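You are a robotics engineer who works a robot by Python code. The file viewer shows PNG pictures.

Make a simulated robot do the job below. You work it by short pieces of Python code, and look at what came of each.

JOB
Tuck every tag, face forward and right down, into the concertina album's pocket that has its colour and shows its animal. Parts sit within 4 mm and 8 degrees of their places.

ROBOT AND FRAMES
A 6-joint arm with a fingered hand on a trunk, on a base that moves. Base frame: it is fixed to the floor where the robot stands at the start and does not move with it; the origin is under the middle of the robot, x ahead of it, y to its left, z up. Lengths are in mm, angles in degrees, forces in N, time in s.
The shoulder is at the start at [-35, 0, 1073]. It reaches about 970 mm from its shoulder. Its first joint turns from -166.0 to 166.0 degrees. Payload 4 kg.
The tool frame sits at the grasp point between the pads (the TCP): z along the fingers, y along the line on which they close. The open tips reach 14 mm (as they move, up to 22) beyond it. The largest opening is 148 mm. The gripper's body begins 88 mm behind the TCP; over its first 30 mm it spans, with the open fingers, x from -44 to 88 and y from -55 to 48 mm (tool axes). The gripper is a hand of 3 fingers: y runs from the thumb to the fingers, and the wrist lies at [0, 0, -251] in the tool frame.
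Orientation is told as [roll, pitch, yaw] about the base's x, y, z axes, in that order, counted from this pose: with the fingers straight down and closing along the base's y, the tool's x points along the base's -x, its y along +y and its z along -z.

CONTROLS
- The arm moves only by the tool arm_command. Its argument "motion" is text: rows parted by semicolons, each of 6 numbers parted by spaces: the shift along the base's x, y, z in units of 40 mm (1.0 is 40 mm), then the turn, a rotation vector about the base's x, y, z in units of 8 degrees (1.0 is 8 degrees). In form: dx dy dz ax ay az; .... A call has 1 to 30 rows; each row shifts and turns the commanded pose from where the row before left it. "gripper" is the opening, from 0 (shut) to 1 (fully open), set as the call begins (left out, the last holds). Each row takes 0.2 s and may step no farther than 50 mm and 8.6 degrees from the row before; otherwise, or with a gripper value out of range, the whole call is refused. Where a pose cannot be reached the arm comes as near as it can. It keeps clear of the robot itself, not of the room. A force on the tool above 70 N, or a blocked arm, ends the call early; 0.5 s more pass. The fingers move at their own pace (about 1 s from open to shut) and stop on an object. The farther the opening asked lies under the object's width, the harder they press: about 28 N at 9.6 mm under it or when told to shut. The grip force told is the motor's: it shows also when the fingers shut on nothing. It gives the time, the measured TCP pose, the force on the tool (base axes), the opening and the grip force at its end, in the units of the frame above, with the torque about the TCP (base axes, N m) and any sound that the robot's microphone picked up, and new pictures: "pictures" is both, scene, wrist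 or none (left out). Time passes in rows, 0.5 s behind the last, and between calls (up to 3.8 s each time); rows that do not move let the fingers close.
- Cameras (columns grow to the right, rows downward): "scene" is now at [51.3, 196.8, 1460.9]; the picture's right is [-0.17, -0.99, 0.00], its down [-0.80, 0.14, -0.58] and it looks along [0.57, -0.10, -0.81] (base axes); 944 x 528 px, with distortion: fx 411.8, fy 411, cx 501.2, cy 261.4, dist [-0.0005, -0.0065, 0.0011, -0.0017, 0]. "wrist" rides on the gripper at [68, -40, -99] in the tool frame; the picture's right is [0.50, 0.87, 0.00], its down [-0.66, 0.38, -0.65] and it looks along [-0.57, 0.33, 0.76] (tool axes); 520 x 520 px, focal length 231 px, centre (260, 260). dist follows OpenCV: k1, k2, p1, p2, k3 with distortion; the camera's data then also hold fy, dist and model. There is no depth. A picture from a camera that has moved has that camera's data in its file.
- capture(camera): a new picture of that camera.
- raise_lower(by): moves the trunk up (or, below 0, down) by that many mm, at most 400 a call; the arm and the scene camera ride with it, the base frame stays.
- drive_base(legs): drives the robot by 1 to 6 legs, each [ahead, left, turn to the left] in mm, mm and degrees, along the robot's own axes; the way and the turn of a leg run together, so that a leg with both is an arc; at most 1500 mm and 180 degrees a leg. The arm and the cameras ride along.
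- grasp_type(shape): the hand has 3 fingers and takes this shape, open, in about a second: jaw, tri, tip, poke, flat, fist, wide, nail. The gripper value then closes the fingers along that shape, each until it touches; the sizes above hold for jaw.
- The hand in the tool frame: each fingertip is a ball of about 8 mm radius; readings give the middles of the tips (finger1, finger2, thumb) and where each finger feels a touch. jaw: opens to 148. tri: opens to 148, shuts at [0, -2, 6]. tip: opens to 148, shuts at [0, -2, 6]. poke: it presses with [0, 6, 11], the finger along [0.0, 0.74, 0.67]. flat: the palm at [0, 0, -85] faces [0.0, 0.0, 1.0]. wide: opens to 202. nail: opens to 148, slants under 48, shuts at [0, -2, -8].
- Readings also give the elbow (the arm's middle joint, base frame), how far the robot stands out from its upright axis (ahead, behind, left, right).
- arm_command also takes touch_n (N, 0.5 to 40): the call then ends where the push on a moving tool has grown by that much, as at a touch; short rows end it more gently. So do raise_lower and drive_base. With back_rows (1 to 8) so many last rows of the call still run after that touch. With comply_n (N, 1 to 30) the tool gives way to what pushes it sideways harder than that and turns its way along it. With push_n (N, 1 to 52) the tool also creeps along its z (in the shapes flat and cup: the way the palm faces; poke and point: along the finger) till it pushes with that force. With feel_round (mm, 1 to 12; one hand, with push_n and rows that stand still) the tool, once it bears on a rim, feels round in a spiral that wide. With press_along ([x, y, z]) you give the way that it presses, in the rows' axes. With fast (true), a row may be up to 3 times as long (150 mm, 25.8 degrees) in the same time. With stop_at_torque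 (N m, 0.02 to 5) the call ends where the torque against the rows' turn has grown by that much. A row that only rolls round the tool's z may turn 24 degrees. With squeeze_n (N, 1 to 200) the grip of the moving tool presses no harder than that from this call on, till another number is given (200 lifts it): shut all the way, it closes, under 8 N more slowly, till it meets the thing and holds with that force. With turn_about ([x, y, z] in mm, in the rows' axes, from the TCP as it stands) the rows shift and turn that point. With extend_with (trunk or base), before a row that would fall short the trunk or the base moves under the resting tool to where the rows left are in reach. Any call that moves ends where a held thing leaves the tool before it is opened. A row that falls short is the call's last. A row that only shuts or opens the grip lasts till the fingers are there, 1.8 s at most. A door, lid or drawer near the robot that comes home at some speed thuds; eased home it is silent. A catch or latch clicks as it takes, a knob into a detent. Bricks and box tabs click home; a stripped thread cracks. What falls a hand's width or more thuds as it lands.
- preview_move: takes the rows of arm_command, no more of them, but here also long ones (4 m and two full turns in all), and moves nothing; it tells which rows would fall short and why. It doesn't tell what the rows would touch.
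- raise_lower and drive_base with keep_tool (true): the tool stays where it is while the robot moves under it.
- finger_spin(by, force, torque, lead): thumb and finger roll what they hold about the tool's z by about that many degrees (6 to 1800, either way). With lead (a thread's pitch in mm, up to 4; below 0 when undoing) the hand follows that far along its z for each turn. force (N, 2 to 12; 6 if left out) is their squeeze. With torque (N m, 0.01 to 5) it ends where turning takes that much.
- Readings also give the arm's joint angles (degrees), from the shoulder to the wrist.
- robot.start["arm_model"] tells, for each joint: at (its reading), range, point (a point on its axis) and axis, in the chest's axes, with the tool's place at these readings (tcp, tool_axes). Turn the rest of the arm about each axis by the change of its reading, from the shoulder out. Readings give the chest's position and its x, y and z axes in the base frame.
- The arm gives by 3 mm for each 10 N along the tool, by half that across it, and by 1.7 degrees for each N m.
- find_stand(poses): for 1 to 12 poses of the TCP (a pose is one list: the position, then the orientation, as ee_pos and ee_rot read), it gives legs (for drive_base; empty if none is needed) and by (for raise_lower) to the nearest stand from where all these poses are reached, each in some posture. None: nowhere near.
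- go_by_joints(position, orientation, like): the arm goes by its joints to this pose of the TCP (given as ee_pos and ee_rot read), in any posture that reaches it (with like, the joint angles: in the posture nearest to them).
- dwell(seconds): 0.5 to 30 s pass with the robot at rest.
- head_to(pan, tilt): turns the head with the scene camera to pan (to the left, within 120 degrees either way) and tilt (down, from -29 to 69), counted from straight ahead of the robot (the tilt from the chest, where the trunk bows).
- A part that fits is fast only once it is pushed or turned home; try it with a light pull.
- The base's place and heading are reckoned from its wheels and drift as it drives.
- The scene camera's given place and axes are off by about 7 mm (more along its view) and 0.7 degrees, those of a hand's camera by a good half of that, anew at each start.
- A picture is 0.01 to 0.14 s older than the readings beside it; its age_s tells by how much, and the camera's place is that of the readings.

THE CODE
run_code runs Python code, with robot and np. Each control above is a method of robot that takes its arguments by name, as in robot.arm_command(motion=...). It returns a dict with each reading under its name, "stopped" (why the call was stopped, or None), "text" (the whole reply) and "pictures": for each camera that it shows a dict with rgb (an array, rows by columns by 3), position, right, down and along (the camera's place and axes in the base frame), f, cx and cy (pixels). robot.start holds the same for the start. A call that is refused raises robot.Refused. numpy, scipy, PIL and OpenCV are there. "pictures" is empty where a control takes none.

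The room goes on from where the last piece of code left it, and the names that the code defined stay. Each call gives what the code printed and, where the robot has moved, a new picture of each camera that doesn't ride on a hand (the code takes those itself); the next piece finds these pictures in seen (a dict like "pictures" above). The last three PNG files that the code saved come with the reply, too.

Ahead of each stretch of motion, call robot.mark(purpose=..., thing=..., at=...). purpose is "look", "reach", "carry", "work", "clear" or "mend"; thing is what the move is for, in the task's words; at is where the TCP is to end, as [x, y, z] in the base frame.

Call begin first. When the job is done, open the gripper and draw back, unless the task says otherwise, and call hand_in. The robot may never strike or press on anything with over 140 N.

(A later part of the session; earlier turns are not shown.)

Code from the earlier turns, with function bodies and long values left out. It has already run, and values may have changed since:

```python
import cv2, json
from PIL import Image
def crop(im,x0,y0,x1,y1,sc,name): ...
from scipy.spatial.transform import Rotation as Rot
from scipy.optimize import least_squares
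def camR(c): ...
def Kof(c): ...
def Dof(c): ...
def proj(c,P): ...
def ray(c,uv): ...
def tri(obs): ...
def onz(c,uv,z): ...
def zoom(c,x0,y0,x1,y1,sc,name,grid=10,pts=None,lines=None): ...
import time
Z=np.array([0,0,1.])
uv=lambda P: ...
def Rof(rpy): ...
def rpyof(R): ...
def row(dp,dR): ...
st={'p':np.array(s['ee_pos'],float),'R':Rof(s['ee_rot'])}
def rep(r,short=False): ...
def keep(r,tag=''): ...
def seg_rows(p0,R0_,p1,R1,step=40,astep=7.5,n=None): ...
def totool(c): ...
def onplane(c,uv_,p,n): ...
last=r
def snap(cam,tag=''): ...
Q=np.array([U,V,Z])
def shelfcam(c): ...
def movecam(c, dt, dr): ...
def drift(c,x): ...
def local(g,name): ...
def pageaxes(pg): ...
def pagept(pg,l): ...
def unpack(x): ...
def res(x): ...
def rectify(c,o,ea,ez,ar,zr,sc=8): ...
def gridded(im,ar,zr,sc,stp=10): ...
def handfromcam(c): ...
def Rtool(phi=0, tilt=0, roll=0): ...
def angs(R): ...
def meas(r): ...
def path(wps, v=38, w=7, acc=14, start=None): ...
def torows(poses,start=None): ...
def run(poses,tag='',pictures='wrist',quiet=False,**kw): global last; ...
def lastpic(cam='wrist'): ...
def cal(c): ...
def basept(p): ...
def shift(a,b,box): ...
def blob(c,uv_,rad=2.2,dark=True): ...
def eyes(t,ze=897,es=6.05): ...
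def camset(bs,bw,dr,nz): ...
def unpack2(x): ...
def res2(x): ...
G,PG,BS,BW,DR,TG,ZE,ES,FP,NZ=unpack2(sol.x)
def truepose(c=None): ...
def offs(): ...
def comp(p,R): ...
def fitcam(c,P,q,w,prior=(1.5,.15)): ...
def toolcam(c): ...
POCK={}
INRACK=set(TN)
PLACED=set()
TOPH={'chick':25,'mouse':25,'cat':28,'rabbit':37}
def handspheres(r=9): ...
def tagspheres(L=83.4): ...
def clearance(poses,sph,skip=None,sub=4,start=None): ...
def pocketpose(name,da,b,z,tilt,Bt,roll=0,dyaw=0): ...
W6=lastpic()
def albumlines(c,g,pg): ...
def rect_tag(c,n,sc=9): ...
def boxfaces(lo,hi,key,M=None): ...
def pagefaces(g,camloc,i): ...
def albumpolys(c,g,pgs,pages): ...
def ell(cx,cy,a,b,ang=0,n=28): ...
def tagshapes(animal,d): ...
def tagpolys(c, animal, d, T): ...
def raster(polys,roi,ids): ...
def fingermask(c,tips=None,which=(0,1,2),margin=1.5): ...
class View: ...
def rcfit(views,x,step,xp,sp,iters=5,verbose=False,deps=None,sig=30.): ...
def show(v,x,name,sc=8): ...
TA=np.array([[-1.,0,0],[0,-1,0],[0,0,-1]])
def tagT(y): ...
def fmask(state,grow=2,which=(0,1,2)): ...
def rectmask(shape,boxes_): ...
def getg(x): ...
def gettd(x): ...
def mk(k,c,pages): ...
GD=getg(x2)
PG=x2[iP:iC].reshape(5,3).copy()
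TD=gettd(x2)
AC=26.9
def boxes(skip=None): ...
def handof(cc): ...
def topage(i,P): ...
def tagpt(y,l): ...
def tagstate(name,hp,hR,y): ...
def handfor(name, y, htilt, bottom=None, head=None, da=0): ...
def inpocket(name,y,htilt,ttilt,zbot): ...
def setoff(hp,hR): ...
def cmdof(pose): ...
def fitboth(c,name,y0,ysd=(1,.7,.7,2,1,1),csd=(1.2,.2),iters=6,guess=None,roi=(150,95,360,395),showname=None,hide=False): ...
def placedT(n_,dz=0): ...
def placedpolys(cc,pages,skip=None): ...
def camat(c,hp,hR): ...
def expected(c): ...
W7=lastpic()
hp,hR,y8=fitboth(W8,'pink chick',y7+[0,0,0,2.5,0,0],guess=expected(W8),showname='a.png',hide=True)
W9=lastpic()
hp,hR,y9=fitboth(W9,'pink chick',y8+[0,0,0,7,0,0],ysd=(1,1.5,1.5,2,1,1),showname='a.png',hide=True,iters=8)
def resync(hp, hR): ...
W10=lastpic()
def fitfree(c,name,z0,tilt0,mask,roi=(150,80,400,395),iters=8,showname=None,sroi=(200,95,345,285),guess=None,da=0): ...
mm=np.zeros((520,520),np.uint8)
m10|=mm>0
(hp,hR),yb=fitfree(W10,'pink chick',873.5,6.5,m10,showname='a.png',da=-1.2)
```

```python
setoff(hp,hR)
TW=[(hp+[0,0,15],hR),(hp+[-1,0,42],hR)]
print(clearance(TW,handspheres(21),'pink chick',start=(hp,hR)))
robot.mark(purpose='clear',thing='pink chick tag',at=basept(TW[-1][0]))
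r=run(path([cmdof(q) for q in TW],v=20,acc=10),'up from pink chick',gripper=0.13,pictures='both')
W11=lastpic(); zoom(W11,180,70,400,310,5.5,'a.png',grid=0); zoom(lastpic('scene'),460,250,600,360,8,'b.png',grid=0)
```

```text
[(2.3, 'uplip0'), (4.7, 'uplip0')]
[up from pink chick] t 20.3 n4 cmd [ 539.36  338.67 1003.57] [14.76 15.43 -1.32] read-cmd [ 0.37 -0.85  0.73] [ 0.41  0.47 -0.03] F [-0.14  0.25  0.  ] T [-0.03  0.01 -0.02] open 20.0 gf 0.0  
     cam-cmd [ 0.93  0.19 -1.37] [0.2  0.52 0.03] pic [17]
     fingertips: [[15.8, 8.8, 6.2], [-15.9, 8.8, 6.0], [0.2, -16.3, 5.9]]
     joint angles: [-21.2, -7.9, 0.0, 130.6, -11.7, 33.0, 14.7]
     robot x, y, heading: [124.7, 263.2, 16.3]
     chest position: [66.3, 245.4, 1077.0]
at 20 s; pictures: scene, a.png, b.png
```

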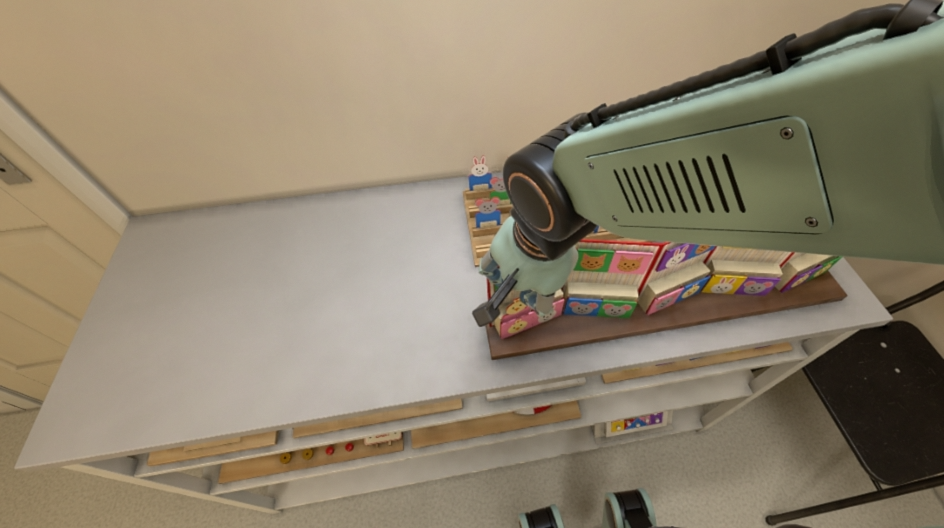

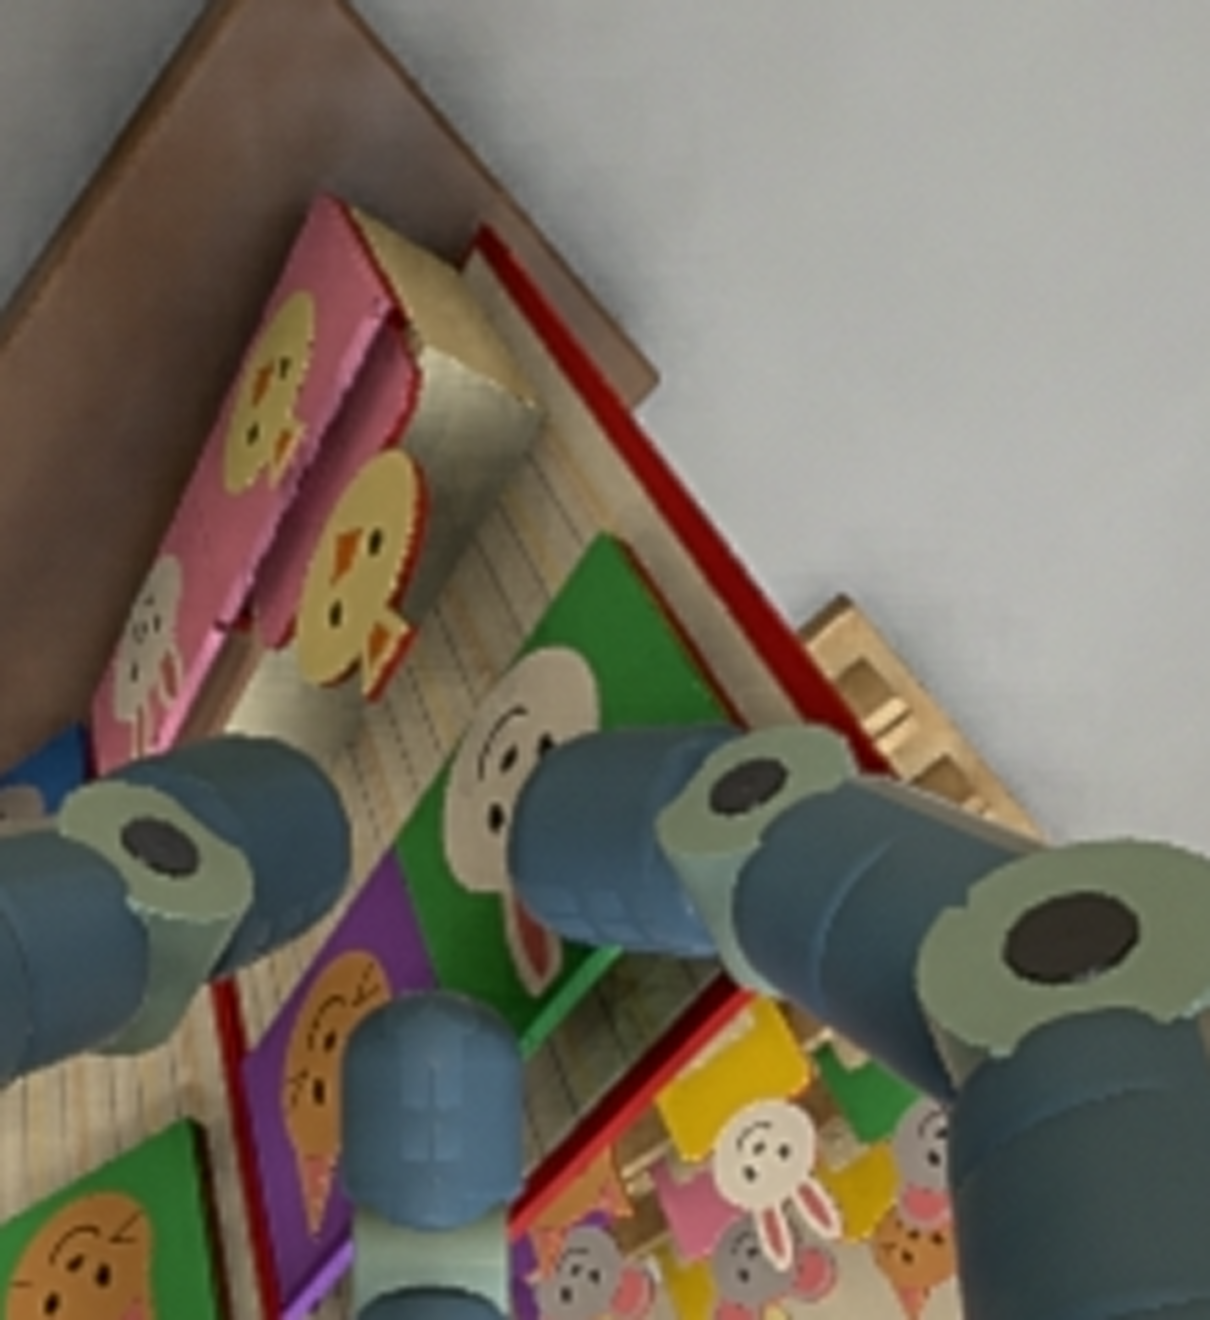

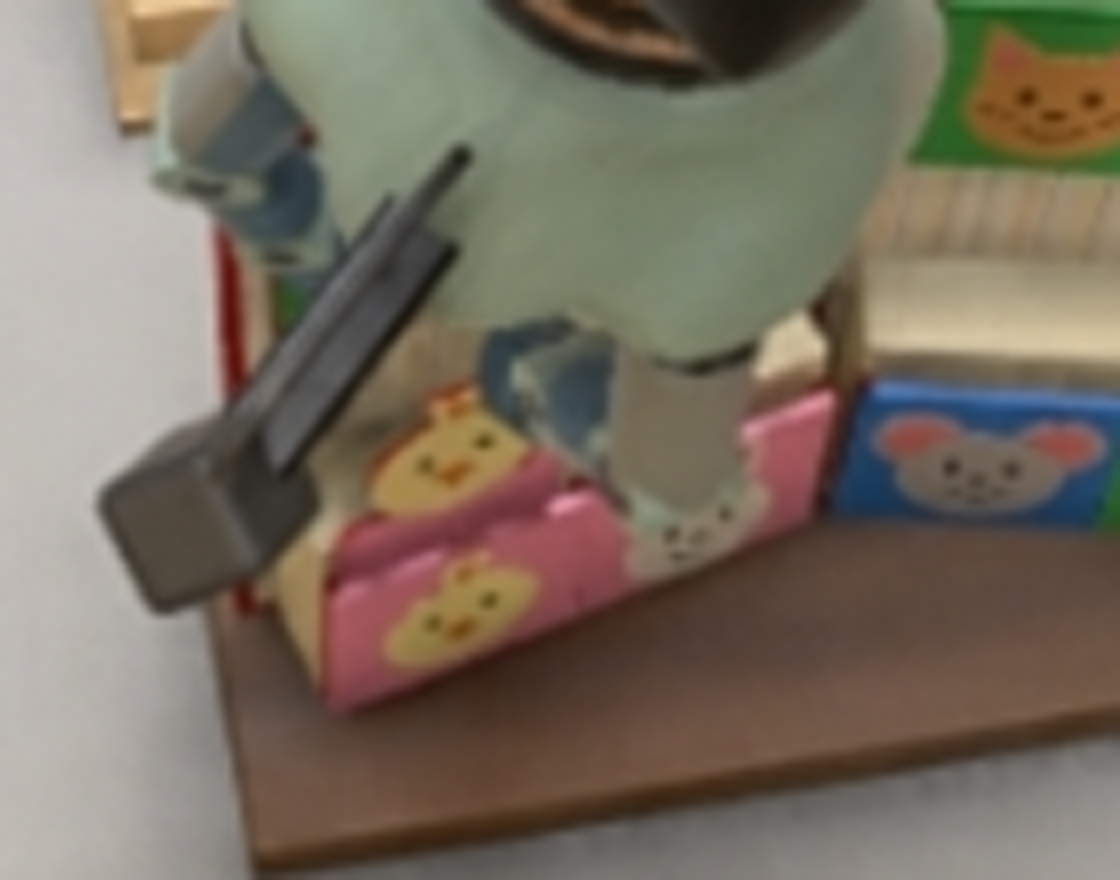

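```python
m11=~(fmask('open')|fmask('shut'))
(hp,hR),yb=fitfree(W11,'pink chick',841,1,m11,showname='a.png',sroi=(190,90,330,230))
print('true-cmd',hp-st['p'],angs(hR)-angs(st['R']))
c11=camat(W11,hp,hR); S11=lastpic('scene')
e1,e2=blob(W11,(248,168)),blob(W11,(240.7,181)); s1,s2=blob(S11,(513,307.7),1.8),blob(S11,(520.3,304.7),1.8)
o,e,n=pageaxes(PG[0])
for a,b in ((e1,s1),(e2,s2)):
    P,rr=tri([(c11,a),(cal(S11),b)]); print(topage(0,P),rr,[topage(0,onplane(c11,a,o+n*bb_,n)) for bb_ in (23.6,25)],[topage(0,onplane(cal(S11),b,o+n*bb_,n)) for bb_ in (23.6,25)])
for a,b in (((231.3,137),(513.7,327.5)),((225.6,148.3),(520.6,324.5))):
    a,b=blob(W11,a),blob(S11,b,1.8); P,rr=tri([(c11,a),(cal(S11),b)]); print('pocket eyes',topage(0,P),rr,topage(0,onplane(c11,a,o+n*27.4,n)),topage(0,onplane(cal(S11),b,o+n*27.4,n)))
```

```text
fit err [13.8] cam [-1.36  1.24 -1.38  0.06  0.06  0.06] bottom a,b,z, tilt, lean, yaw [  0.28   2.75 844.35   0.81  -1.85   0.  ]
true-cmd [-0.41 -0.71  0.05] [0.2  0.56 0.12]
[-33.61  23.03 917.06] [array([-0.3, -0.5]), array([ 0. , -0.3])] [array([-34.16,  23.6 , 919.22]), array([-35.36,  25.  , 922.43])] [array([-33.93,  23.6 , 917.41]), array([-34.65,  25.  , 920.18])]
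[-23.32  24.93 921.94] [array([-0.1, -0.2]), array([-0. , -0.1])] [array([-22.04,  23.6 , 919.31]), array([-23.47,  25.  , 922.53])] [array([-22.56,  23.6 , 918.92]), array([-23.33,  25.  , 921.68])]
pocket eyes [-31.03  25.53 854.02] [array([ 0. , -0.1]), array([ 0., -0.])] [-32.7   27.4  860.31] [-32.1  27.4 858.1]
pocket eyes [-21.01  27.86 861.44] [array([-0. , -0.4]), array([ 0.1, -0.2])] [-20.39  27.4  860.58] [-20.94  27.4  859.93]
at 20 s; pictures: a.png
```

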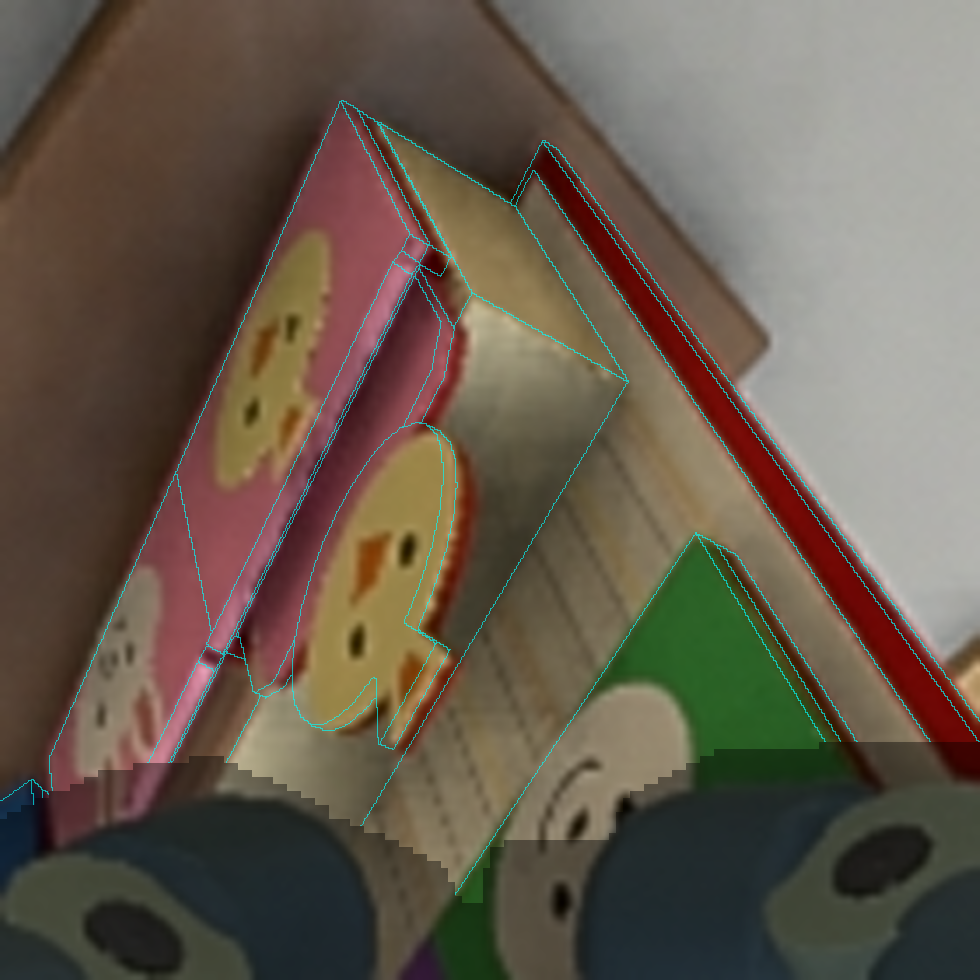

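```python
PLACED.add('pink chick'); setoff(hp,hR)
_prep=View.prep
def prep2(s,x):
    _prep(s,x)
    for k,f in s.ids.items():
        if k.endswith('Tedge'):
            s.C[f]=np.clip(s.C[f][:,:1]*.9,60,150)*np.array([1,.15,.13],np.float32)
    s.Cf=s.C.transpose(1,0,2).reshape(-1,3)
View.prep=prep2
CORR=[(np.array([-1.2,-.9,.9]),np.array([-.95,-.3,1.0]))]
def guesspose(c,corr=None):
    a,R=truepose(c); b=Q@c['ee_pos']; k=np.mean(CORR[-6:],axis=0) if corr is None else corr
    return ((a+k[0])+(b+k[1]))/2,R
def learn(c,hp):
    CORR.append((hp-truepose(c)[0],hp-Q@c['ee_pos']))
HIST=[]
def note_true(c,hp,hR):
    c['true']=(hp,hR); d=hp-st['p']; HIST.append((c['tag'],d,angs(hR)-angs(st['R']),last['joint angles'])); print('   true-cmd',d,angs(hR)-angs(st['R']))
def fmt(ts): return ' '.join('%s %s'%(k,np.round(v,1)) for k,v in ts.items())
def checkpath(ps,name,held,r=9,minh=3,mint=5,verbose=False,skiplast=0,skipfirst=0):
    tp=[(a+st['dp'],st['dR']@b) for a,b in ps]; s0=(st['p']+st['dp'],st['dR']@st['R'])
    h=clearance(tp,handspheres(r),name,start=s0); g=clearance(tp,tagspheres(86),name,start=s0) if held else None
    if verbose:
        for i,q in enumerate(tp): print(q[0],angs(q[1]),h[i],g[i] if g else '')
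    gm=min(g[skipfirst:len(g)-skiplast]) if g else None
    print('   clearance hand',min(h),'tag',gm)
    assert min(h)[0]>=minh and (gm is None or gm[0]>=mint),'clearance'
    tx=robot.preview_move(motion=torows(ps))['text']; assert tx.startswith('every row is in reach'),tx
RYAW=0.17
def grasppose(name):
    t_=TG[name]; return np.array([t_[0]+3.9,t_[1],ZE+8.3]),Rtool(RYAW)
def albumtop(v0,v1):
    z=1003.2
    for n_ in PLACED:
        i,k,sd=POCK[n_]
        if k=='u':
            v_=pagept(PG[i],[sd*AC,0,0])[1]
            if min(v0,v1)-70<v_<max(v0,v1)+70: z=max(z,940+TD['L']+TOPH[n_.split()[1]])
    return z
def planreach(name):
    p0=st['p']+st['dp']; R0_=st['dR']@st['R']; tg,Rg=grasppose(name)
    f=np.clip((610-p0[0])/(tg[0]-p0[0]),.15,1); vm=p0[1]+(tg[1]-p0[1])*f*.8
    zo=max(albumtop(p0[1],vm+(tg[1]-vm)*.4)+15+26,p0[2]+8); a0=angs(R0_)
    w=[]
    if p0[2]<zo-25: w.append((np.array([p0[0]+8,p0[1]+(vm-p0[1])*.15,zo-14]),Rtool(a0[0]*.9,a0[1]*.85)))
    w+=[(np.array([max(612,p0[0]+35),vm,zo]),Rtool(a0[0]*.6,a0[1]*.5)),(tg+[-16,(p0[1]-tg[1])*.04,min(100,zo-tg[2]-25)],Rtool(RYAW,.5)),(tg+[-1,0,50],Rg),(tg+[-.5,0,22],Rg),(tg,Rg)]
    return path([cmdof(q) for q in w],v=42,acc=11),tg
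ps,tg=planreach('pink rabbit'); checkpath(ps,'pink rabbit',False,r=21,minh=2,verbose=True)
```

```text
[ 540.19  336.56 1011.8 ] [14.59 15.38 -0.82] (9.4, 'uplip0') 
[ 545.86  331.67 1028.98] [13.61 13.82 -0.06] (13.4, 'page0') 
[ 568.84  316.94 1039.01] [11.65 11.06  0.2 ] (18.6, 'page0') 
[ 602.72  296.56 1043.89] [9.55 8.59 0.  ] (22.6, 'page0') 
[ 634.18  271.83 1043.62] [7.53 6.66 0.07] (22.7, 'page0') 
[ 663.14  244.27 1041.22] [5.6  5.07 0.12] (30.6, 'page0') 
[ 690.85  215.62 1037.13] [3.78 3.68 0.11] (50.5, 'page1') 
[ 717.95  186.77 1030.99] [2.11 2.43 0.07] (73.0, 'page1') 
[ 745.08  158.91 1021.44] [0.7  1.26 0.02] (80.4, 'blue cat') 
[ 770.58  139.1  1000.15] [0.17 0.3  0.  ] (63.5, 'blue cat') 
[779.68 134.3  962.9 ] [0.17 0.   0.  ] (35.8, 'purple cat') 
[780.32 134.25 934.58] [ 0.17 -0.    0.  ] (19.9, 'blue cat') 
[780.7  134.25 916.75] [ 0.17 -0.    0.  ] (10.5, 'blue cat') 
[780.88 134.25 909.4 ] [ 0.17 -0.    0.  ] (7.3, 'blue cat') 
   clearance hand (7.3, 'blue cat') tag None
at 20 s; pictures: scene
```

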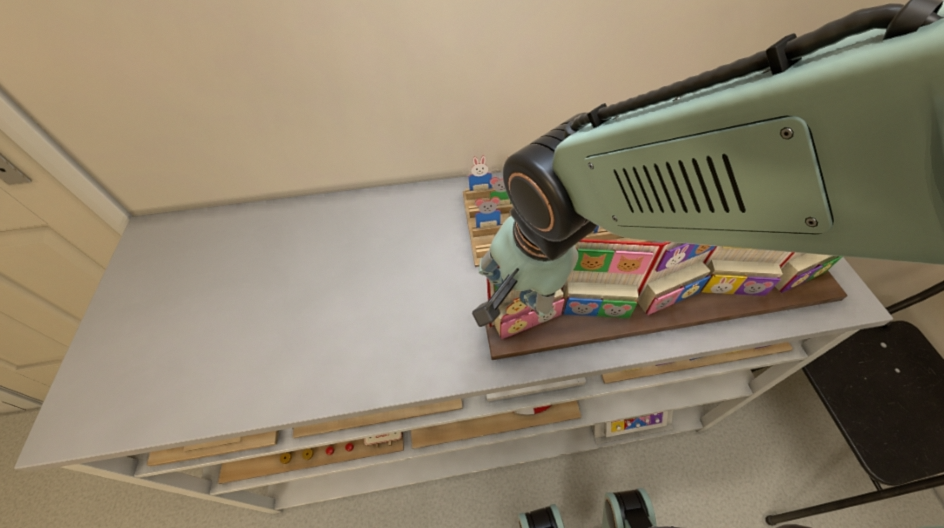

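```python
RACKD=np.array([1.0,1.0,-.8])
def eyefit(c,guess):
    # camera from the eyes of the tags still in the rack
    fm=fmask('open',3); c0=camat(c,*guess); P=[];q=[]
    cand=[(n,e) for n in INRACK for e in eyes(TG[n],ZE,ES)]
    def visible(n,e):
        pr=proj(c0,e)[0]; X=camR(c0)@(e-c0['position'])
        if X[2]<20 or not(6<pr[0]<514 and 6<pr[1]<514) or fm[int(pr[1]),int(pr[0])] or np.linalg.norm(X)>330: return False
        d=e-c0['position']
        if d[0]/np.linalg.norm(d)<.2: return False
        for m in INRACK-{n}:
            f=(TG[m][0]-c0['position'][0])/d[0]
            if 0<f<.97:
                x=c0['position']+f*d
                if abs(x[1]-TG[m][1])<26 and x[2]<ZE+TOPH[m.split()[1]]: return False
        return True
    cand=[(n,e) for n,e in cand if visible(n,e)]; E=np.array([e for n,e in cand])
    g=cv2.GaussianBlur(cv2.cvtColor(c['rgb'],cv2.COLOR_RGB2GRAY).astype(np.float32),(0,0),.9); g=g/(cv2.GaussianBlur(g,(0,0),3)+5)
    best=(1e9,None)
    for du in np.arange(-3,3.1,.4):
        for dv in np.arange(-3,3.1,.4):
            pr=proj(c0,E-[du,dv,0]).astype(np.float32); sc=cv2.remap(g,pr[None,:,0],pr[None,:,1],cv2.INTER_LINEAR).mean()+.002*(du*du+dv*dv)
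            if sc<best[0]: best=(sc,(du,dv))
    for e in E:
        b=blob(c,proj(c0,e-[*best[1],0])[0],2.2)
        if b is not None: P.append(e);q.append(b)
    P,q=np.array(P),np.array(q)
    f=lambda x:np.r_[((proj(movecam(c0,x[:3],x[3:]),P)-q)/.25).ravel(),x[:3]/1.0,x[3:]/.12]
    x=least_squares(f,np.r_[camR(c0)@np.r_[best[1],0],0,0,0],loss='soft_l1',f_scale=1.5).x; cc=movecam(c0,x[:3],x[3:])
    print('   eyes used',len(P),'rms',np.sqrt(np.mean((proj(cc,P)-q)**2)).round(2),'moved',cc['position']-c0['position'])
    return handof(cc),cc
def reach(name):
    st['dp']=st['dp']+RACKD
    ps,tg=planreach(name); checkpath(ps,name,False,r=21,minh=1)
    robot.mark(purpose='reach',thing=name+' tag',at=basept(tg))
    r=run(ps,'at '+name,gripper=0.17,quiet=True); assert not r['stopped']
    return lookrack(name)
def lookrack(name):
    c=lastpic(); (hp,hR),cc=eyefit(c,guesspose(c,np.array([[0,0,0],[.5,.5,0]]))); note_true(c,hp,hR); setoff(hp,hR)
    yh=hR.T@(np.r_[TG[name],ZE-3.3]-hp); print('   head in tool',yh)
    st['pic1']=zoom(c,190,140,330,300,4,None,grid=0,pts=proj(cc,eyes(TG[name],ZE,ES)))
    st['y']=np.r_[yh[0],-3.8,yh[2]+.4,-1.3,.5,.35]; return yh
yh=reach('pink rabbit'); Image.fromarray(st['pic1']).save('a.png')
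```

```text
clearance hand (7.3, 'blue cat') tag None
[at pink rabbit] t 23.5 n14 cmd [780.29 133.96 910.15] [-0.07 -0.51 -0.26] read-cmd [-1.04  1.6  -0.85] [0.07 0.51 0.36] F [-0.37 -0.21  0.3 ] T [ 0.01 -0.    0.02] open 25.4 gf 0.1  
     cam-cmd [-0.63  2.61 -1.61] [0.05 0.55 0.33] pic [18]
   eyes used 10 rms 0.45 moved [ 0.8  -0.8   0.15]
   true-cmd [ 0.72  2.36 -1.42] [0.21 0.75 0.74]
   head in tool [-2.15 -4.08 10.89]
at 23 s; pictures: scene, a.png
```

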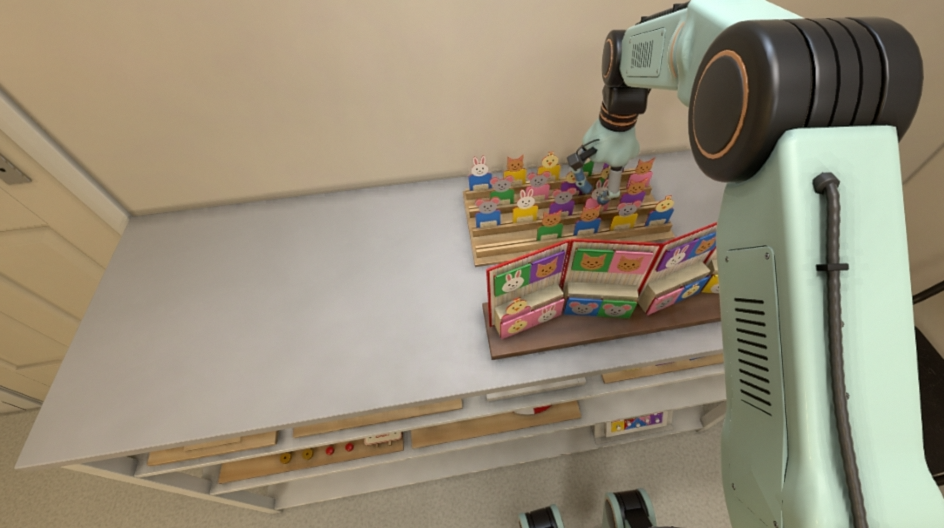

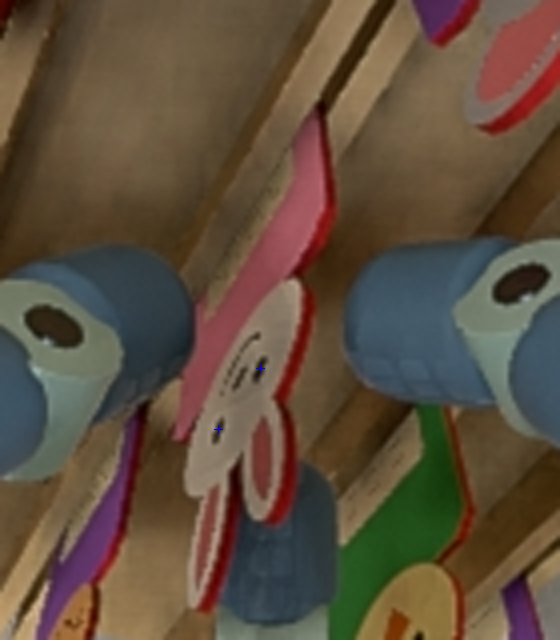

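```python
HT={'l':15.5,'u':4.0}
def pinch(name):
    r=run([(st['p'],st['R'])],'pinch '+name,gripper=0.0,squeeze_n=6,pictures='none',quiet=True)
    print('   ',r['fingertips'],r.get('touch')); assert r['gripper_force']>3 and r['opening']<6 and r.get('touch') is not None
def prepose(name,y):
    k=POCK[name][1]; R=Rtool(PG[POCK[name][0]][2],HT[k]); i,k,sd=POCK[name]
    b,z=(GD['bb']+4.5,902) if k=='l' else (6.0,999)
    return pagept(PG[i],[sd*AC,b,z])-R@tagpt(y,[0,-.8,-TD['L']]),R
def plancarry(name):
    p0=st['p']+st['dp']; R0_=st['dR']@st['R']; y=st['y']; i,k,sd=POCK[name]; pe,Re=prepose(name,y); ae=angs(Re); o,e,n=pageaxes(PG[i])
    f=np.clip((p0[0]-620)/(p0[0]-pe[0]),0,1); vm=p0[1]+(pe[1]-p0[1])*min(1,f*1.08)
    zo=albumtop(pe[1],vm+(p0[1]-vm)*.3)+86+20
    far=p0[0]>800
    w=[(p0+[0,0,34],R0_),(p0+[-30 if far else -18,(pe[1]-p0[1])*.06,112],Rtool(ae[0]*.12,ae[1]*.1)),(np.array([625,vm,zo]),Rtool(ae[0]*.7,ae[1]*.55))]
    if k=='l': w+=[(np.r_[(pe+n*3)[:2],zo-22],Rtool(ae[0],ae[1]*.95)),(pe+n*1.5+[0,0,40],Re),(pe,Re)]
    else: w+=[(np.r_[(pe+n*8)[:2],max(zo-4,pe[2]+24)],Re),(pe+n*3+[0,0,9],Re),(pe,Re)]
    cur=[cmdof(q) for q in w]; k_=np.linspace(0,1,len(w))
    cur=[(a+RACKD*min(1,f_*1.6),b) for (a,b),f_ in zip(cur,k_)]
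    return path(cur,v=42,acc=11),pe
def lookpocket(name,hide=False,ysd=(.8,.6,.7,1.5,1,.8),dy=0,iters=6):
    c=lastpic(); g=camat(c,*guesspose(c)); i,k,sd=POCK[name]; T=toolcam(c); an=name.split()[1]; pages=[j for j in (i-1,i,i+1) if 0<=j<5]
    def fn(x):
        cc=movecam(g,x[:3],x[3:6]); P=albumpolys(cc,GD,PG,pages)
        front=[(q,kk) for q,kk in P if kk.startswith(('%d%spl'%(i,k),'%d%slip'%(i,k)))] if hide else []
        return P+placedpolys(cc,pages,name)+tagpolys(T,an,TD,tagT(x[6:]))+front
    M=~fmask('shut'); xp=np.r_[np.zeros(6),st['y']+dy]; sp=np.r_[[1.1]*3,[.15]*3,ysd]; stp=np.array([.5,.5,.5,.12,.12,.12,.4,.4,.6,.5,.5,.8])
    v=View(c,(150,60,380,395),fn,M,band=4); x,_,_=rcfit([v],xp,stp*2.2,xp,sp,iters=3)
    v=View(c,(150,60,380,395),fn,M); x,sd_,er=rcfit([v],x,stp,xp,sp,iters=iters-1)
    st['pic2']=show(View(c,(215,105,330,235),fn,M),x,None,6)
    hp,hR=handof(movecam(g,x[:3],x[3:6])); learn(c,hp); note_true(c,hp,hR); st['y']=x[6:]; ts=tagstate(name,hp,hR,x[6:]); print('   fit',er,'cam',x[:6],'tag',x[6:]); print('   ',fmt(ts))
    if last['stopped']: resync(hp,hR)
    else: setoff(hp,hR)
    st['ts']=ts; st['err']=er[0]; return ts
def carry(name):
    ps,pe=plancarry(name); checkpath(ps,name,True,r=8,minh=3,mint=5,skiplast=3,skipfirst=1)
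    robot.mark(purpose='carry',thing=name+' tag',at=basept(pe))
    r=run(ps,name+' over pocket',quiet=True); INRACK.discard(name); assert not r['stopped']
    return lookpocket(name)
pinch('pink rabbit'); ts=carry('pink rabbit'); Image.fromarray(st['pic2']).save('a.png')
```

```text
[pinch pink rabbit] t 24.8 n1 cmd [780.29 133.96 910.15] [-0.07 -0.51 -0.26] read-cmd [-0.68  1.39 -1.15] [0.07 0.61 0.36] F [-0.38  0.84 -0.2 ] T [-0.02 -0.03  0.  ] open 2.7 gf 5.9  
    [[8.5, 3.9, 6.0], [-7.0, 4.5, 5.8], [0.3, -10.1, 6.0]] [[6.9, -0.9, 5.8], [-6.1, -0.8, 6.2], [0.2, -4.1, 6.8]]
   clearance hand (15.8, 'blue cat') tag (13.8, 'shelf')
[pink rabbit over pocket] t 28.5 n16 cmd [539.27 280.43 985.26] [14.49 14.59 -0.55] read-cmd [ 0.42  0.7  -2.06] [-0.21  0.31  0.24] F [0.26 0.55 0.2 ] T [ 0.   -0.03  0.05] open 1.3 gf 5.9  
     cam-cmd [0.5  0.15 0.13] [-0.2   0.34  0.16] pic [19]
   true-cmd [ 0.1  -0.95 -0.28] [-0.09  0.58  0.19]
   fit [19.5] cam [-0.66  0.36  0.94 -0.07  0.25  0.08] tag [-2.35 -2.75 10.86 -1.22 -0.24  0.7 ]
    bottom [  4.1   4.4 902.9] head [  3.2  25.3 974. ] tilt 16.4 lean -0.7 yaw 1.0
at 28 s; pictures: scene, a.png
```

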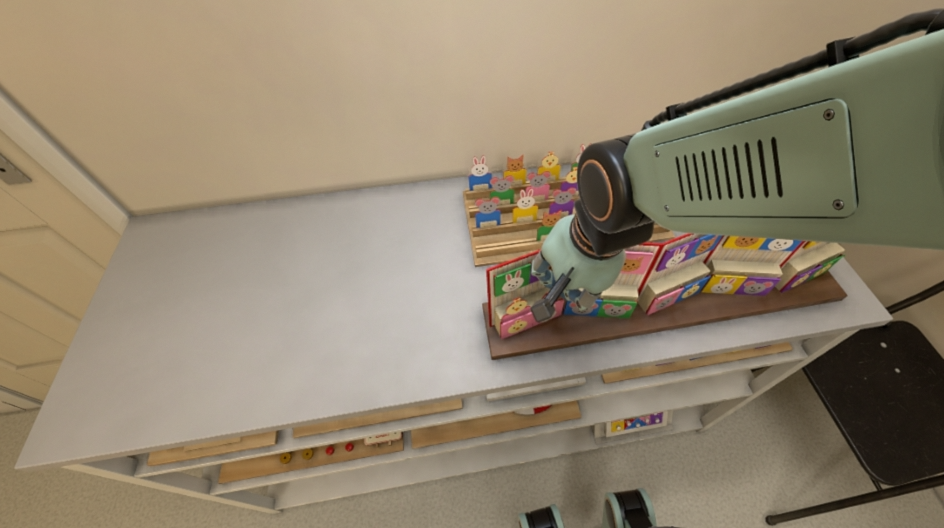

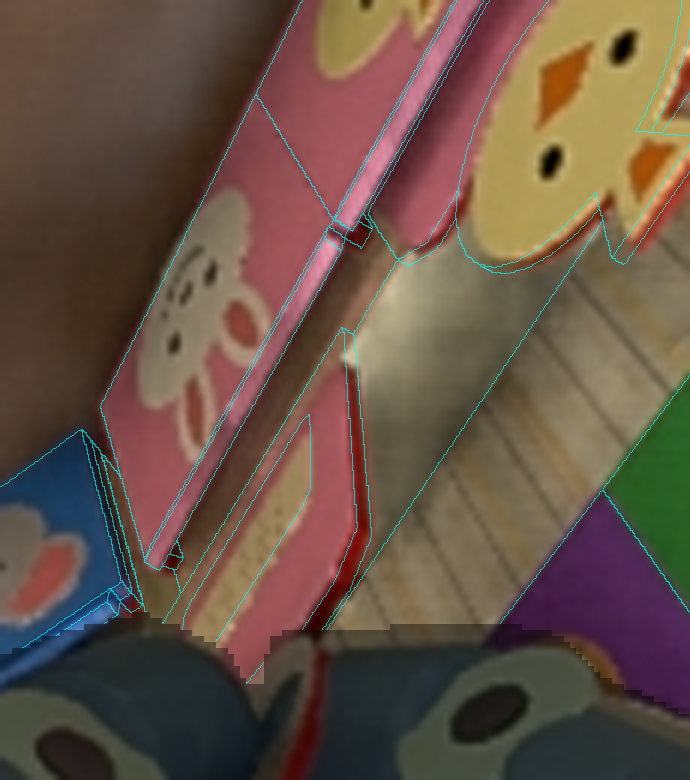

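```python
c=lastpic(); zoom(c,230,135,300,225,14,'a.png',grid=5); zoom(W6,230,135,300,225,14,'b.png',grid=5)
zoom(c,150,40,400,400,3.5,'c.png',grid=0)
```

```text
at 28 s; pictures: a.png, b.png, c.png
```

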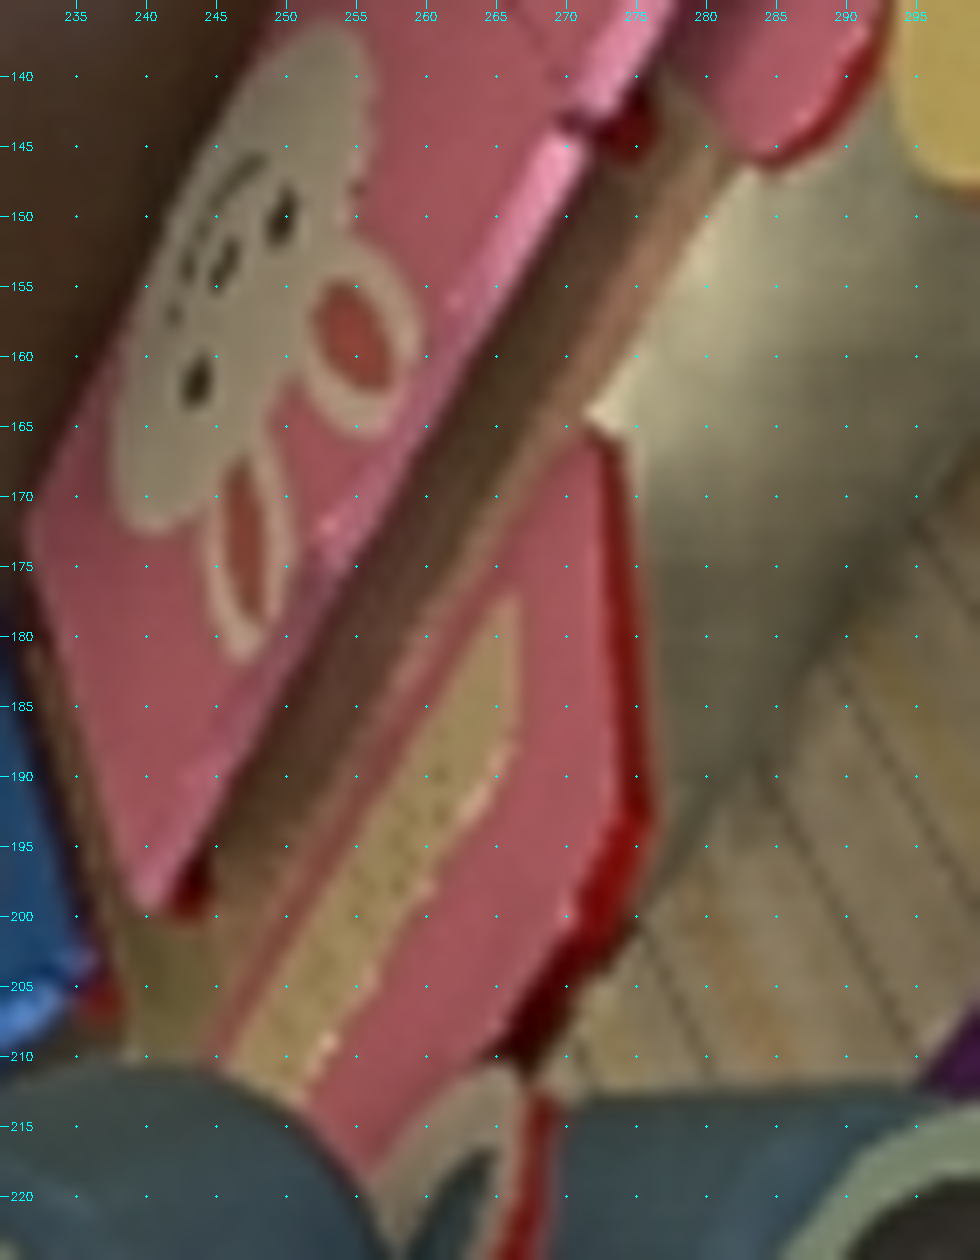

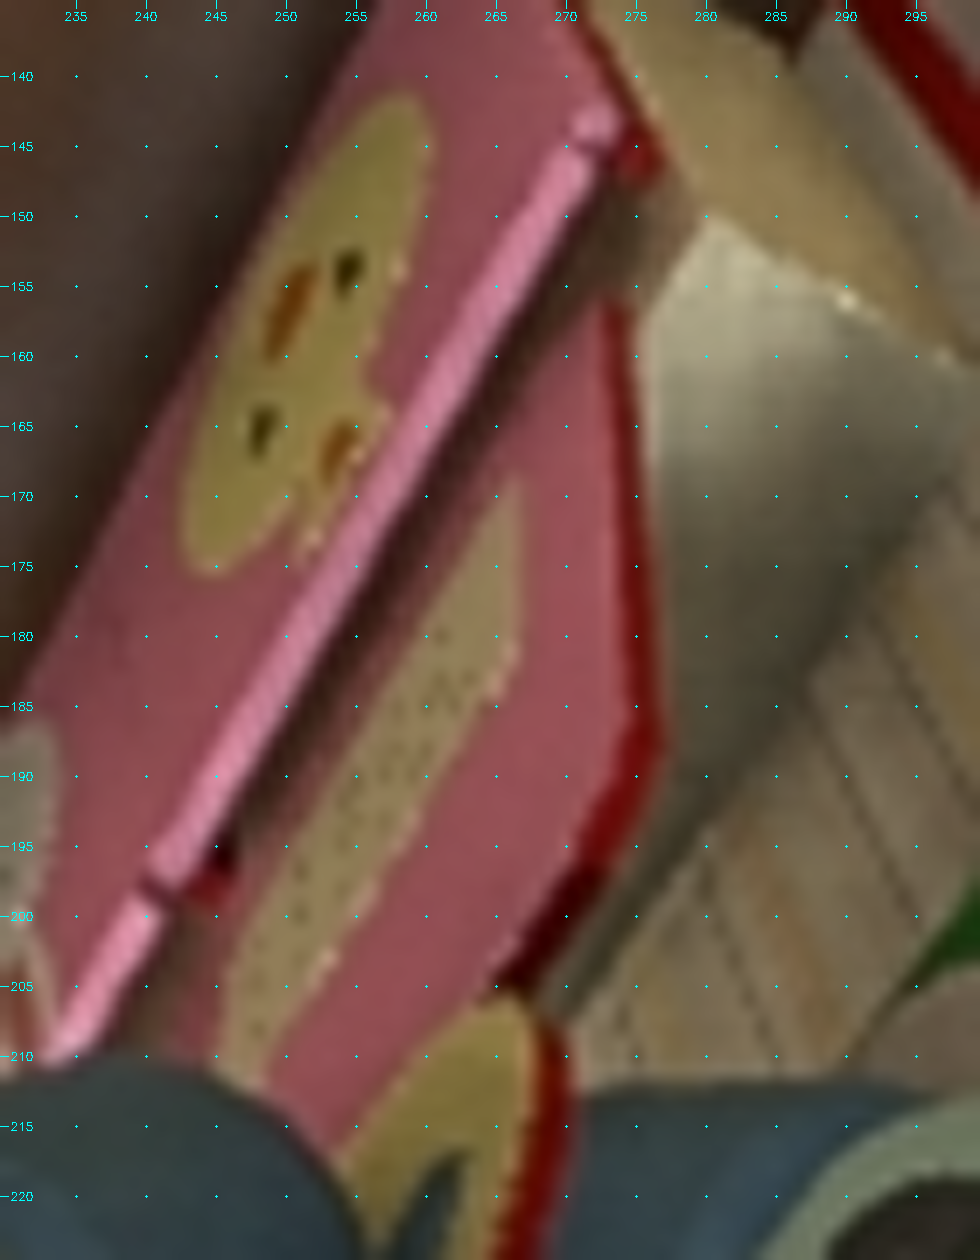

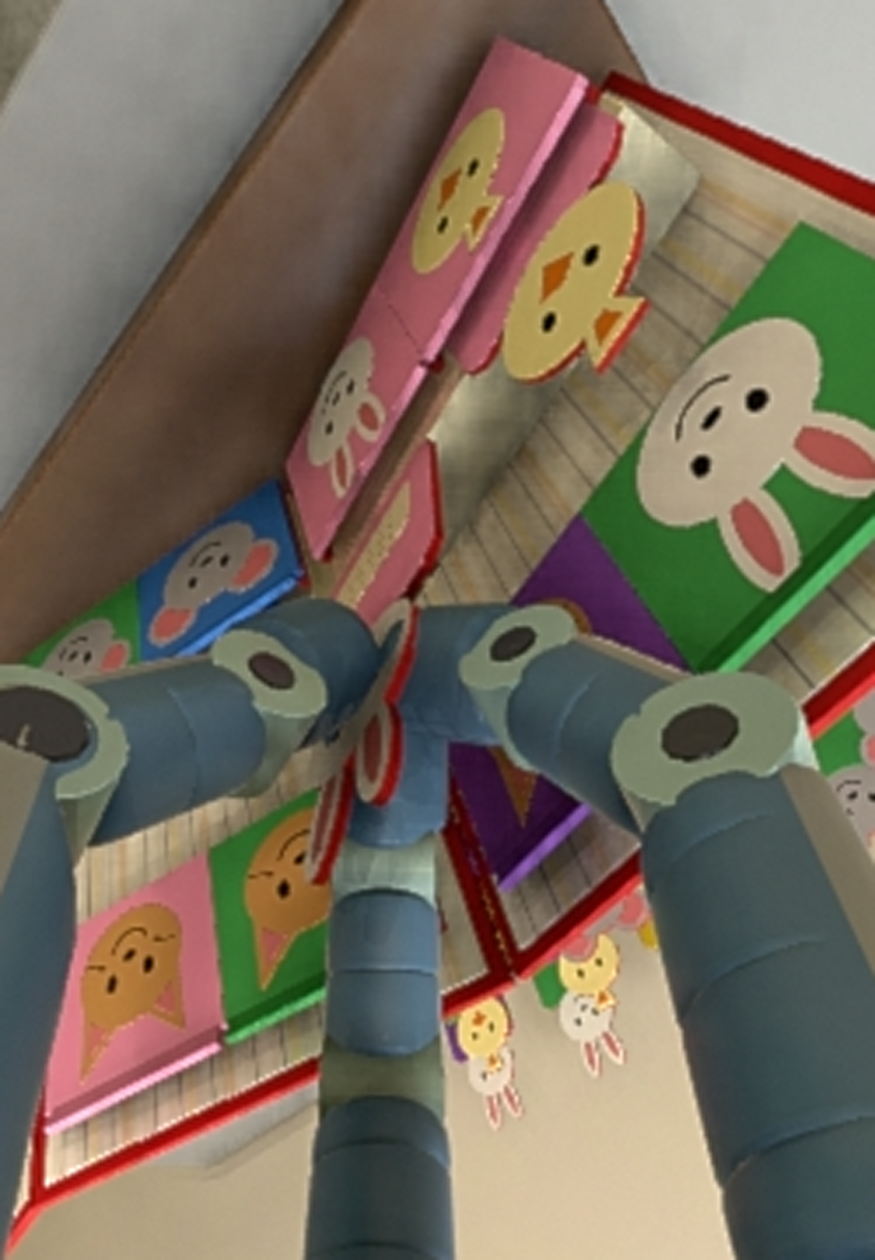

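```python
print(last['fingertips'],last.get('touch'))
def coarsetag(c,y0,free=(1.2,.8,1.0,3.5,4.5,.8),hide=False,seed=0):
    T=toolcam(c); I=cv2.GaussianBlur(c['rgb'].astype(np.float32),(0,0),.5); L=TD['L']; thumb=fmask('shut',1,(2-2,))
    ch=I/(I.sum(2,keepdims=True)+10)
    red=np.exp(-((ch-[.76,.11,.10])**2).sum(2)/.13**2).astype(np.float32)
    qb=proj(T,[tagpt(y0,[a,0,h]) for a in (-12,-8,-4,0) for h in (-30,-26,-22)]).round().astype(int); cb=np.median(ch[qb[:,1],qb[:,0]],axis=0); vb=np.median(I[qb[:,1],qb[:,0]].sum(1))
    body=(np.exp(-((ch-cb)**2).sum(2)/.06**2)*np.exp(-(np.log((I.sum(2)+5)/vb)/.6)**2)).astype(np.float32)
    lab=np.exp(-((ch-[.40,.345,.225])**2).sum(2)/.06**2).astype(np.float32)
    t2=-TD['t']/2; hs=np.linspace(-L+(22 if hide else 2),-15,24); lb,lt=TD['lb'],TD['lt']
    S=[(red,1.5,[(-24,t2,h) for h in hs]+[(-22,t2,-12)]*2+[(a,t2,-10) for a in (-19,-17,-15)]+[(-17*np.cos(t),t2,16*np.sin(t)) for t in np.linspace(-.4,1.1,10)]),
       (red,-.7,[(-24,-3.0,h) for h in hs[::2]]+[(-22,0,h) for h in hs[::2]]),
       (lab-body,.8,[(a,0,-lt-4) for a in np.linspace(-14,8,10)]+[(-14.3,0,h) for h in np.linspace(-lb+4,-lt-3,8)]+([] if hide else [(a,0,-lb+4.5) for a in np.linspace(-14,12,10)])),
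       (body-lab,.8,[(a,0,-lt+4) for a in np.linspace(-14,8,10)]+[(-18,0,h) for h in np.linspace(-lb+4,-lt-3,8)]+([] if hide else [(a,0,-lb-4.5) for a in np.linspace(-14,12,10)]))]
    if not hide: S+=[(red,-1.5,[(-24,t2,-L-h) for h in (3,4,5,6)]),(red,1.5,[(-24,t2,-L+h) for h in (2,3,4)])]
    Rc=camR(T); rs=np.random.RandomState(seed); mu=np.array(y0,float); sg=np.array(free,float); fr=np.array(free,float)
    for it in range(7):
        Y=mu+sg*rs.normal(size=(6000 if it==0 else 2000,6)); Rm=Rot.from_rotvec(Y[:,3:],degrees=True).as_matrix(); sc=-.5*(((Y-y0)/fr)**2).sum(1)*.8
        for M,w,pts in S:
            X=(np.einsum('nij,pj->npi',Rm,np.array(pts,float)@TA)+Y[:,None,:3]-T['position'])@Rc.T; u=(X[...,0]/X[...,2]*T['f']+260).astype(np.float32); v=(X[...,1]/X[...,2]*T['f']+260).astype(np.float32)
            sc+=w*cv2.remap(M,u,v,cv2.INTER_LINEAR).sum(1)
        top=Y[np.argsort(-sc)[:40]]; mu=top[:10].mean(0) if it else top[0]; sg=top.std(0)*1.1+.03
    return mu,sc.max()
def lookpocket(name,hide=False,dy=0,iters=6,free=(1.2,.8,1.0,3.5,4.5,.8),c=None):
    c=c or lastpic(); g=camat(c,*guesspose(c)); i,k,sd=POCK[name]; T=toolcam(c); an=name.split()[1]; pages=[j for j in (i-1,i,i+1) if 0<=j<5]
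    y1,sc=coarsetag(c,st['y']+dy,free,hide)
    def fn(x):
        cc=movecam(g,x[:3],x[3:6]); P=albumpolys(cc,GD,PG,pages)
        front=[(q,kk) for q,kk in P if kk.startswith(('%d%spl'%(i,k),'%d%slip'%(i,k)))] if hide else []
        return P+placedpolys(cc,pages,name)+tagpolys(T,an,TD,tagT(x[6:]))+front
    M=~fmask('shut'); xp=np.r_[np.zeros(6),st['y']+dy]; sp=np.r_[[1.1]*3,[.15]*3,free[0],free[1],.6,free[3],free[4],free[5]]; stp=np.array([.5,.5,.5,.12,.12,.12,.4,.4,.6,.5,.5,.8])
    for n_ in PLACED:   # tags already placed are left out of the fit
        if POCK[n_][0] in pages:
            mm=np.zeros((520,520),np.uint8); d=dict(TD); d['L']=22
            for q,kk in tagpolys(g,n_.split()[1],d,placedT(n_)):
                if kk=='Tedge' and np.abs(q).max()<3000: cv2.fillConvexPoly(mm,q.round().astype(np.int32),1)
            own=np.zeros((520,520),np.uint8)
            for q,kk in tagpolys(T,an,TD,tagT(y1)): cv2.fillConvexPoly(own,q.round().astype(np.int32),1)
            M&=~((cv2.dilate(mm,np.ones((7,7),np.uint8))>0)&~(cv2.dilate(own,np.ones((7,7),np.uint8))>0))
    x=np.r_[np.zeros(6),y1]
    v=View(c,(150,60,380,395),fn,M,band=4); x,_,_=rcfit([v],x,stp*np.r_[[2.2]*6,[0]*6],np.r_[np.zeros(6),y1],sp,iters=3)
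    v=View(c,(150,60,380,395),fn,M); x,sd_,er=rcfit([v],x,stp,xp,sp,iters=iters-1)
    st['pic2']=show(View(c,(215,115,315,225),fn,M),x,None,6)
    hp,hR=handof(movecam(g,x[:3],x[3:6])); learn(c,hp); note_true(c,hp,hR); st['y']=x[6:]; ts=tagstate(name,hp,hR,x[6:]); print('   fit',er,'score %.0f'%sc,'cam',x[:6],'coarse',y1,'tag',x[6:]); print('   ',fmt(ts))
    if last['stopped']: resync(hp,hR)
    else: setoff(hp,hR)
    st['ts']=ts; st['err']=er[0]; return ts
st['y']=np.r_[yh[0],-3.8,yh[2]+.4,-1.3,.5,.35]; CORR.pop(); HIST.pop()
t0=time.time(); ts=lookpocket('pink rabbit'); print(time.time()-t0); Image.fromarray(st['pic2']).save('a.png')
print(coarsetag(W6,np.array([-.4,-3.8,12,-1.3,.5,.35])),coarsetag(W7,np.array([-.4,-3.8,12,-1.3,.5,.35])))
```

```text
[[6.6, 4.8, 4.2], [-6.4, 5.5, 5.5], [0.7, -9.0, 5.5]] [[3.5, 2.3, 6.0], [-4.1, 2.2, 5.4], [-0.3, -2.8, 6.1]]
   true-cmd [ 0.15 -0.96 -0.28] [-0.1   0.6   0.22]
   fit [15.0] score 43 cam [-0.66  0.41  0.98 -0.06  0.27  0.11] coarse [-2.03 -2.66 11.09 -2.57 -2.57  0.4 ] tag [-2.47 -2.57 11.65 -2.58 -2.09  0.57]
    bottom [  6.6   2.3 902.8] head [  3.4  24.9 973.3] tilt 17.8 lean -2.6 yaw 1.4
8.5963294506073
(array([-0.2 , -3.57, 11.66, -0.78,  0.71,  0.21]), np.float64(52.23408599355872)) (array([-0.17, -3.56, 11.73, -0.67,  1.17, -0.03]), np.float64(53.58960309249204))
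at 28 s; pictures: a.png
```

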